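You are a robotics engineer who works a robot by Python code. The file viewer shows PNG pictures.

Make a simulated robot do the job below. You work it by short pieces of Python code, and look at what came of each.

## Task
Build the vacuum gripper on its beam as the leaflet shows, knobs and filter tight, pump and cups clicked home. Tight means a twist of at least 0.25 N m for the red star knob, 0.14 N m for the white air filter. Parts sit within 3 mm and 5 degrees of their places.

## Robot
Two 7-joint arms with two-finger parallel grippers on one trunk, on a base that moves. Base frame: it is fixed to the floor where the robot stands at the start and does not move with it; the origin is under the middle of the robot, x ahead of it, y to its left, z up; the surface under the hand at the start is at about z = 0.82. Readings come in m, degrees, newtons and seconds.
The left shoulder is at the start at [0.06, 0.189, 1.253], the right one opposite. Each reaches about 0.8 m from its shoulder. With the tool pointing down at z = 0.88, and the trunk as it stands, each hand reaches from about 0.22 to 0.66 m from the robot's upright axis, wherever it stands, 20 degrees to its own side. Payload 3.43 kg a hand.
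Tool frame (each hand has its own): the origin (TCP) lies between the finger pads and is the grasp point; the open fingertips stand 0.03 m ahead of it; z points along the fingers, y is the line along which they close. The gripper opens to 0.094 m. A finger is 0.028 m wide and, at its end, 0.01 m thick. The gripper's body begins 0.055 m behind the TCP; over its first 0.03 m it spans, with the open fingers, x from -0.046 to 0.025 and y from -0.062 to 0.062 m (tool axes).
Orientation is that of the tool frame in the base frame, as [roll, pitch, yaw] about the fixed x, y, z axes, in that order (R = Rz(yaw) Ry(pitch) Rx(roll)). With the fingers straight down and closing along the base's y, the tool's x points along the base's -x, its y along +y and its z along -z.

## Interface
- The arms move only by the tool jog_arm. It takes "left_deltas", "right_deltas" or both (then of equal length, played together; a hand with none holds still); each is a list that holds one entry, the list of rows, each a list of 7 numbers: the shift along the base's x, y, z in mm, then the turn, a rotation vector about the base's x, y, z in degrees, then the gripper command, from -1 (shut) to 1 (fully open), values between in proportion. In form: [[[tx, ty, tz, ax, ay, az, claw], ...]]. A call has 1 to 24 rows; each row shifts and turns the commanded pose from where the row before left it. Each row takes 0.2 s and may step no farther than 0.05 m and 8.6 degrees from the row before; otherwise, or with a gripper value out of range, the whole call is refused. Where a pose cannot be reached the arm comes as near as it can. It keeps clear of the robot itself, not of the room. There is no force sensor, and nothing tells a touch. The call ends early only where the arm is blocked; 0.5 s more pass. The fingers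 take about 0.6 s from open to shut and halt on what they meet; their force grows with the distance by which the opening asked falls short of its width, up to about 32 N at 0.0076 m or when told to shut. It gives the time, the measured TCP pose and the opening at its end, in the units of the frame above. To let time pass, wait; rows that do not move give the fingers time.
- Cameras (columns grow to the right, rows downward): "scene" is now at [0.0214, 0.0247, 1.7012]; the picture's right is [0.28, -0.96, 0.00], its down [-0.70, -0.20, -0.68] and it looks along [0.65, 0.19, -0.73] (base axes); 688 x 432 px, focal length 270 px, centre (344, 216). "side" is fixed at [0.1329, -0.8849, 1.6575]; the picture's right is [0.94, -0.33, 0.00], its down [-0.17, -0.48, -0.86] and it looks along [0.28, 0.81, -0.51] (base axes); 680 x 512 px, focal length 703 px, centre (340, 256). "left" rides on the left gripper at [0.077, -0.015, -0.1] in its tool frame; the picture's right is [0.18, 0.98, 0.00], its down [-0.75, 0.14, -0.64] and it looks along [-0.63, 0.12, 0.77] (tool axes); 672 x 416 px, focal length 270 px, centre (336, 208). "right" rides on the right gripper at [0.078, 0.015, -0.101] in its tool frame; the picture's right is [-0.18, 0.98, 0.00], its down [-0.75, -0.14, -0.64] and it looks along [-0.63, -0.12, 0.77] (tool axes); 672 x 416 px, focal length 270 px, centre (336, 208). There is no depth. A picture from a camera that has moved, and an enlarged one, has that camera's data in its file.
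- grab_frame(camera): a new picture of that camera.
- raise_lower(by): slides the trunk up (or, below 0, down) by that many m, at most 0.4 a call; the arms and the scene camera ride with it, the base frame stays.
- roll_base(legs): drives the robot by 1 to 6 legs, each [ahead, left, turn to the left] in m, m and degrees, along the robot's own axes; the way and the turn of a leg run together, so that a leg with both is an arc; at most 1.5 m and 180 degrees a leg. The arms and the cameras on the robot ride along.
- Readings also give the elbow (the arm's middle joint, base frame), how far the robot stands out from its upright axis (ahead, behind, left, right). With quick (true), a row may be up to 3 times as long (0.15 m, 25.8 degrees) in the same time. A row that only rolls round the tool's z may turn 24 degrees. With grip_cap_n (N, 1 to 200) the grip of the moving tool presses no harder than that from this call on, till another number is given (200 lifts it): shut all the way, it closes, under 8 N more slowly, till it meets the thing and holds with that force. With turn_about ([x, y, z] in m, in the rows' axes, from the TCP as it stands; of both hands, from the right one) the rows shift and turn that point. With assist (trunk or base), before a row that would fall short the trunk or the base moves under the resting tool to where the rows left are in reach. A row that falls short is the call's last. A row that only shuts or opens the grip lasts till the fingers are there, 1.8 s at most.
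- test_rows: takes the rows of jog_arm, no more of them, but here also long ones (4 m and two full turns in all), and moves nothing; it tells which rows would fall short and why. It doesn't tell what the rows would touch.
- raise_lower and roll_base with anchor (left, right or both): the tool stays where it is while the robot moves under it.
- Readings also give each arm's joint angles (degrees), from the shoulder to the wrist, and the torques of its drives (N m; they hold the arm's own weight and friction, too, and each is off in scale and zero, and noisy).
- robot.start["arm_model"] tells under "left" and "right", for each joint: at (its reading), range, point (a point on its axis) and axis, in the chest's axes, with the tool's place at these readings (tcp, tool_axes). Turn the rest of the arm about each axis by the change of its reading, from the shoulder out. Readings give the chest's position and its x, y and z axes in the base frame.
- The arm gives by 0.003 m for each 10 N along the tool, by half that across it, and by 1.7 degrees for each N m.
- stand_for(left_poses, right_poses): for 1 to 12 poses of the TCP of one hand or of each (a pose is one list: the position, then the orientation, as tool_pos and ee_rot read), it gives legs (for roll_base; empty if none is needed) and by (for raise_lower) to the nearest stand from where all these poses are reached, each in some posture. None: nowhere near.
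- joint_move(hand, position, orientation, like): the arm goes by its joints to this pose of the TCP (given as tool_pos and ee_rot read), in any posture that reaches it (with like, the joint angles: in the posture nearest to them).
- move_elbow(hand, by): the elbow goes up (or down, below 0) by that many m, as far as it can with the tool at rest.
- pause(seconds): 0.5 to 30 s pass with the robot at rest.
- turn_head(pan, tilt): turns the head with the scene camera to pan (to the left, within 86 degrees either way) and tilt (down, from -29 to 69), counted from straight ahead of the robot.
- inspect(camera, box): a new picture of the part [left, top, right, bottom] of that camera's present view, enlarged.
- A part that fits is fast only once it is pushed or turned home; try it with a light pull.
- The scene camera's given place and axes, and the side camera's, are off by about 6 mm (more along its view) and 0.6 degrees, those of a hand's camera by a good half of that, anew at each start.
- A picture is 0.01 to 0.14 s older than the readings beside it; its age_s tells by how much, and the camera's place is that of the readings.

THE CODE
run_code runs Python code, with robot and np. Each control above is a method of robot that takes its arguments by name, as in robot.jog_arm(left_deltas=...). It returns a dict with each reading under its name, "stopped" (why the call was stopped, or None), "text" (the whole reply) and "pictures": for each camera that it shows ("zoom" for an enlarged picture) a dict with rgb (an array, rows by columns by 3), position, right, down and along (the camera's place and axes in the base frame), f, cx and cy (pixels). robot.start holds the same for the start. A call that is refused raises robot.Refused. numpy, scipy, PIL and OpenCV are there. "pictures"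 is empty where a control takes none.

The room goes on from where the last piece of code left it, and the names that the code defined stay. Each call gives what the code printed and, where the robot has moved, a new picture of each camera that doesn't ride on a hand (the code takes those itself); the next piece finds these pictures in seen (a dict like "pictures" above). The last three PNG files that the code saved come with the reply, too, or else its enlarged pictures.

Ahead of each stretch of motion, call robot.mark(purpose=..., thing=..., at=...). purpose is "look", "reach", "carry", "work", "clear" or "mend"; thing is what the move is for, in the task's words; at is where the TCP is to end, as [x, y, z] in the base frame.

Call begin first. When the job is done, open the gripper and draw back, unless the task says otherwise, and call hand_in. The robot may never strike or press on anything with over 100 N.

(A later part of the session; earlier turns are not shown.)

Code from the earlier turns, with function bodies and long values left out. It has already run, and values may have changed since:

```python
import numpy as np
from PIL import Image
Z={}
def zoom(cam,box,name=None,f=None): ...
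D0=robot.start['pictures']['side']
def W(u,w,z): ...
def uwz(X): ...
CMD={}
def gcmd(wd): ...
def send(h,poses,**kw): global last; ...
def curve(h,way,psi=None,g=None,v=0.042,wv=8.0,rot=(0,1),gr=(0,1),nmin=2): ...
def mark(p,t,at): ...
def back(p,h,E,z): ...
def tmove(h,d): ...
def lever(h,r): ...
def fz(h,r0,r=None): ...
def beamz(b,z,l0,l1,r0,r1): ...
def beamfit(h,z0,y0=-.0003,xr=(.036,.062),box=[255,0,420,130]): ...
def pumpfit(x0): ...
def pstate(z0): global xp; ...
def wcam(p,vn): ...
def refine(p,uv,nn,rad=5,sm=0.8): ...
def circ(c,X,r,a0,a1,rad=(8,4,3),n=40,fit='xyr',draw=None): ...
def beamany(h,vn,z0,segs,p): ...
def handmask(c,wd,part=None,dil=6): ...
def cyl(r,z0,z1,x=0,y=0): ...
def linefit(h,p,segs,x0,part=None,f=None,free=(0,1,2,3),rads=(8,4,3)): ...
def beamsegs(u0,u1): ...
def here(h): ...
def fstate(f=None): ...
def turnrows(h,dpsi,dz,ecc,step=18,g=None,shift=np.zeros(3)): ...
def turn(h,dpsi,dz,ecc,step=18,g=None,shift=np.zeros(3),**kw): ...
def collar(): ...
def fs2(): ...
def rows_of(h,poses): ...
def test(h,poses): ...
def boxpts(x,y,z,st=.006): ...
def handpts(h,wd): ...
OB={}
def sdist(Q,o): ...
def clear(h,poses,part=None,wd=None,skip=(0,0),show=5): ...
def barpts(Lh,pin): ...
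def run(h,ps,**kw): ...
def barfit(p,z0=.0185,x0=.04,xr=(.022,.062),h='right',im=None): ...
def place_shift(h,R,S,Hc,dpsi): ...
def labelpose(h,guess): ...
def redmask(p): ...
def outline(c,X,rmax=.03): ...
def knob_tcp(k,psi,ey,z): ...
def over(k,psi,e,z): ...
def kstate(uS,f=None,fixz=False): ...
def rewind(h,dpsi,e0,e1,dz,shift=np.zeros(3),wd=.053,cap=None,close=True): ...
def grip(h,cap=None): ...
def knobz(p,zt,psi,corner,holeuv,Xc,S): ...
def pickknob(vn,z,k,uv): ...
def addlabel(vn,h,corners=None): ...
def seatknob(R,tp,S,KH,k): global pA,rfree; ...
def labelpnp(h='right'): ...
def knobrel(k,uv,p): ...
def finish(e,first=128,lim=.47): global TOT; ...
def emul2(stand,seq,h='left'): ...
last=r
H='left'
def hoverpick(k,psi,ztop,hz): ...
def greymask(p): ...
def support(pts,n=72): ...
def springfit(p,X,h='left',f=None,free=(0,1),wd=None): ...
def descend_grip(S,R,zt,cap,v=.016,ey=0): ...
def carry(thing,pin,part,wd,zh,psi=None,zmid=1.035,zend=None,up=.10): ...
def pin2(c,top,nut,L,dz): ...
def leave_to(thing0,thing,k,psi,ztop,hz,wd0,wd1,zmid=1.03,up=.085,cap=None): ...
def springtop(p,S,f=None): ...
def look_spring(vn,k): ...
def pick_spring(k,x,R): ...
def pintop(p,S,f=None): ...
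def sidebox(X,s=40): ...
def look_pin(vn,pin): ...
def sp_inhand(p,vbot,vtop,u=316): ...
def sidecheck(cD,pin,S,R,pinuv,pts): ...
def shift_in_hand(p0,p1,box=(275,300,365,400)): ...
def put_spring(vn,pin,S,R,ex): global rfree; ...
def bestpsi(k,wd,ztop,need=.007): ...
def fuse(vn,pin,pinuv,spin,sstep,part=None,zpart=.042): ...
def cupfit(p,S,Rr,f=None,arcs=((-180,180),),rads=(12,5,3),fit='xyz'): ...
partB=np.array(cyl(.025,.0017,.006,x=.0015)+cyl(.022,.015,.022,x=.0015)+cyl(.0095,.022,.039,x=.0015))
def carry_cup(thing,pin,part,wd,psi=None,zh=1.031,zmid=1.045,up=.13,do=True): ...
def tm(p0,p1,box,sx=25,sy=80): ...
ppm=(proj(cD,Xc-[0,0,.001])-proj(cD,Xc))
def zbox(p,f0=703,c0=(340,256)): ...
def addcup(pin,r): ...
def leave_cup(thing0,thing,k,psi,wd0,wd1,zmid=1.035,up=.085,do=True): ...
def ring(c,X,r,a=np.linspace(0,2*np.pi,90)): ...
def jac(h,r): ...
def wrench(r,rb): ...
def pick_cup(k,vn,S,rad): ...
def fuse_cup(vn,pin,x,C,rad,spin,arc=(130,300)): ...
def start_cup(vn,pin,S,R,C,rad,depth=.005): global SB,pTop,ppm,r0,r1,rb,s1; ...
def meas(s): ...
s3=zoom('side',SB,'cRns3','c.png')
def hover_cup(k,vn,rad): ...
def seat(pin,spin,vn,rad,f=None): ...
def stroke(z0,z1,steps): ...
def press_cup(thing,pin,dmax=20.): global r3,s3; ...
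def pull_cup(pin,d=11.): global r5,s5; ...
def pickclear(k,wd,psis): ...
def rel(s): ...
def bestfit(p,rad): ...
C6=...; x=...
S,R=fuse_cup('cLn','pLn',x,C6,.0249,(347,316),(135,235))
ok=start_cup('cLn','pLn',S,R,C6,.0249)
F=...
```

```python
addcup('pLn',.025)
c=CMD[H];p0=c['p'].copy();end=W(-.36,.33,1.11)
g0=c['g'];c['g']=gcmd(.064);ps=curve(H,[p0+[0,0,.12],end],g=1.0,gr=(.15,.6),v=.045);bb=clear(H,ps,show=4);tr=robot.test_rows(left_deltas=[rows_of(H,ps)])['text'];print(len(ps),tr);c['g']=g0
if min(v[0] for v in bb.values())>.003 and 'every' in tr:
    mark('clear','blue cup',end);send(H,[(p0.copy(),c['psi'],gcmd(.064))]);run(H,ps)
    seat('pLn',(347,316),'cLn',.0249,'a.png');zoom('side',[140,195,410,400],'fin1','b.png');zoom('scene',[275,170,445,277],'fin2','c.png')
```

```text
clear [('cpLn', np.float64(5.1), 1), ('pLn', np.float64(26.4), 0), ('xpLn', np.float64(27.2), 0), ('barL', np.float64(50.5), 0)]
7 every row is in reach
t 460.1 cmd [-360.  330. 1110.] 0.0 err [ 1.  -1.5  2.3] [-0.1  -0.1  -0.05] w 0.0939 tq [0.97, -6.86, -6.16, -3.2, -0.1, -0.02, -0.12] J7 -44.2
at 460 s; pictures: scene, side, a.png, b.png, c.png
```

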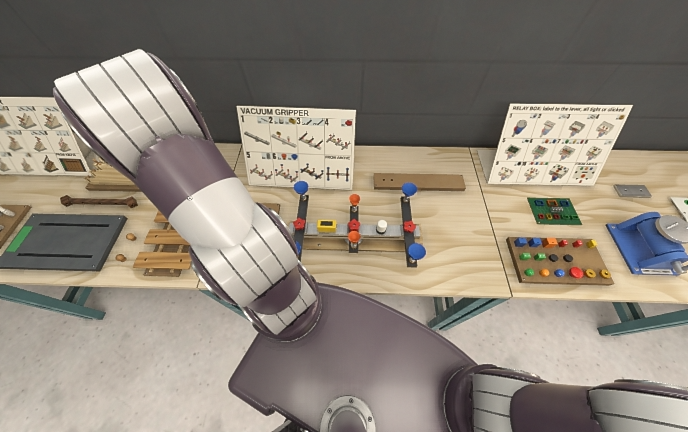

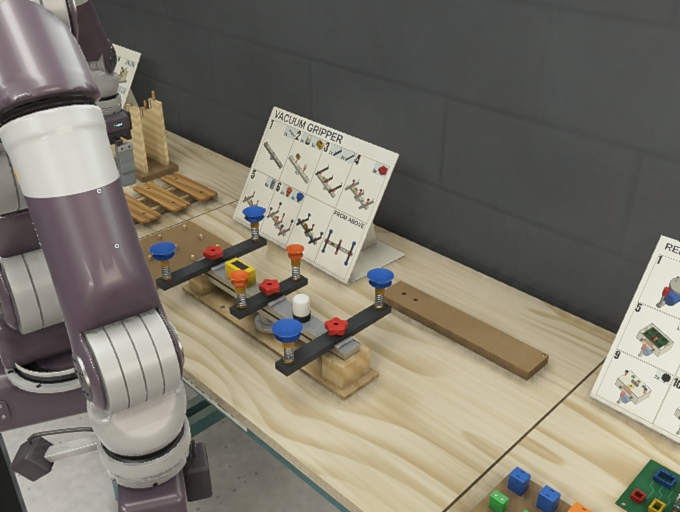

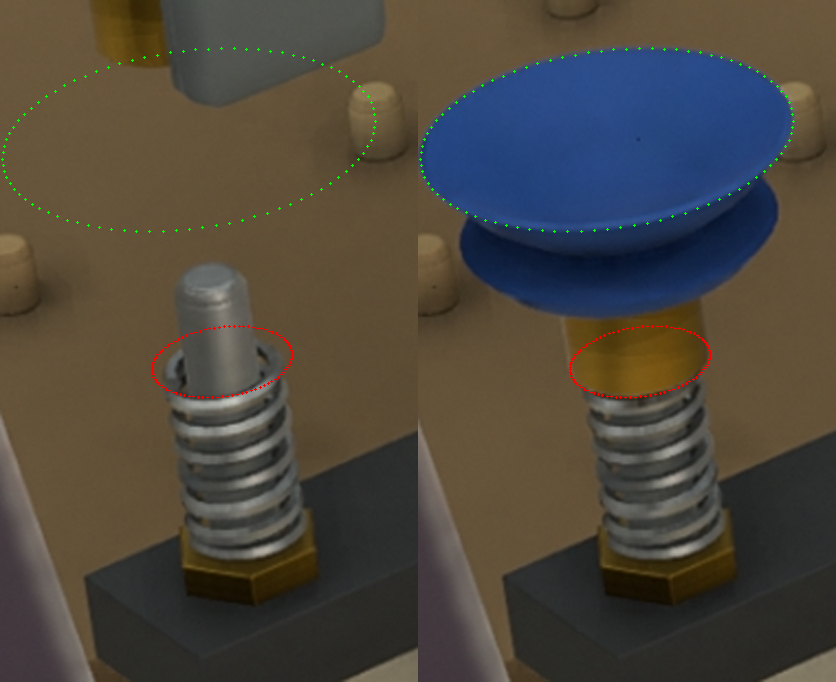

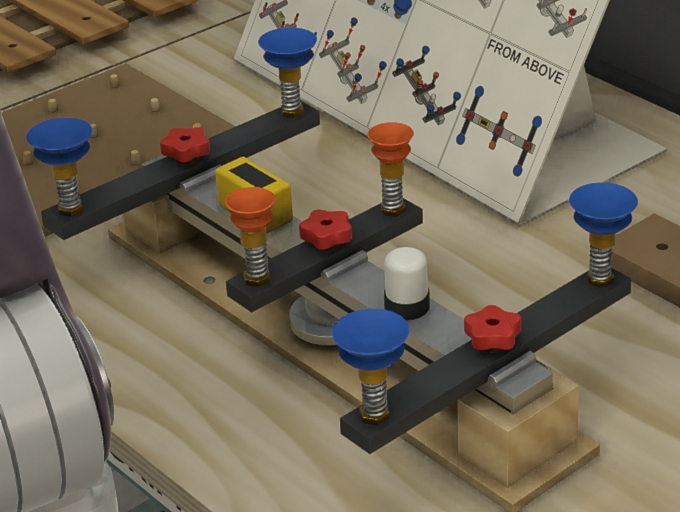

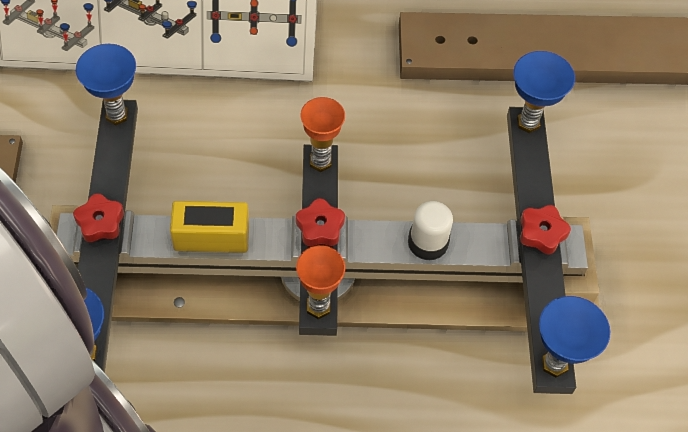

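```python
q=zoom('side',[268,300,416,412],'n50');print('near end',tm(Z['d45'],q,(25,300,125,360),10,20),'far end',tm(Z['d45'],q,(535,10,580,75),10,10),'beam end',tm(Z['d45'],q,(320,215,430,280),10,10))
q2=zoom('side',[150,201,400,389],'n51');print(zbox(q2),zbox(Z['d47']))
Image.fromarray(np.hstack([Z['d47']['rgb'],q2['rgb']])).save('a.png')
p=robot.grab_frame(camera='side')['pictures']['side'];Image.fromarray(np.hstack([D0['rgb'],p['rgb']])).save('b.png')
seat('pRf',(341.5,316),'cRf',.0249,'c.png')
print(last['left_width'],last['right_width'],last['left_tool_pos'],last['right_tool_pos'])
```

```text
near end [-0.65 -0.24  0.99] far end [-0.29 -0.13  0.99] beam end [-3.01 -1.93  0.91]
(array([150., 201., 400., 389.]), 2.72) (array([150., 201., 400., 389.]), 2.72)
0.0939 0.0536 [0.1415, 0.4656, 1.1123] [0.1257, -0.4531, 1.1267]
at 460 s; pictures: a.png, b.png, c.png
```

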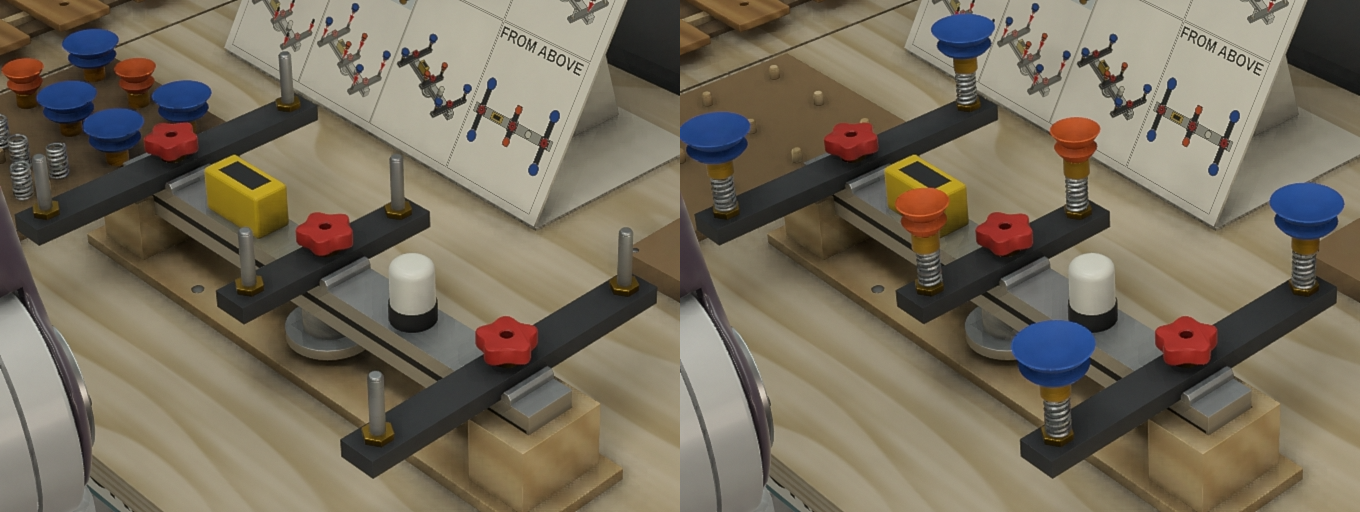

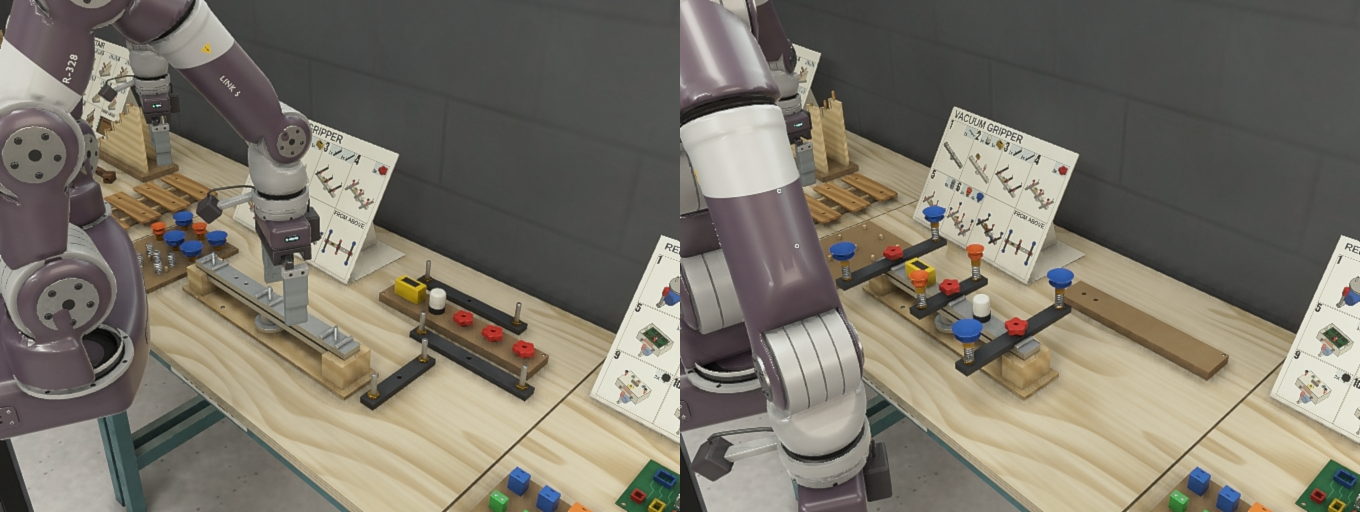

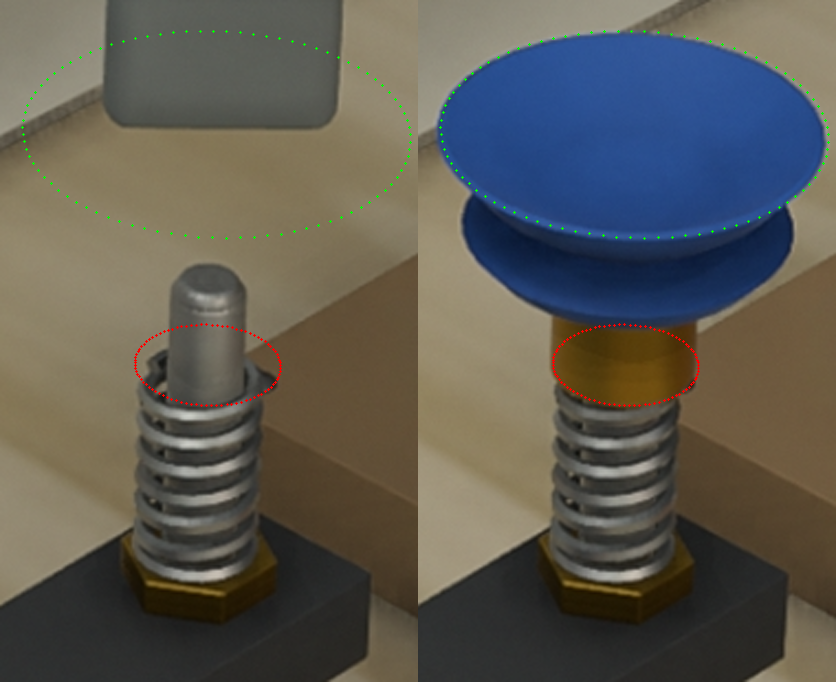

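Request:
hand_in()

```text
Handed in.
```

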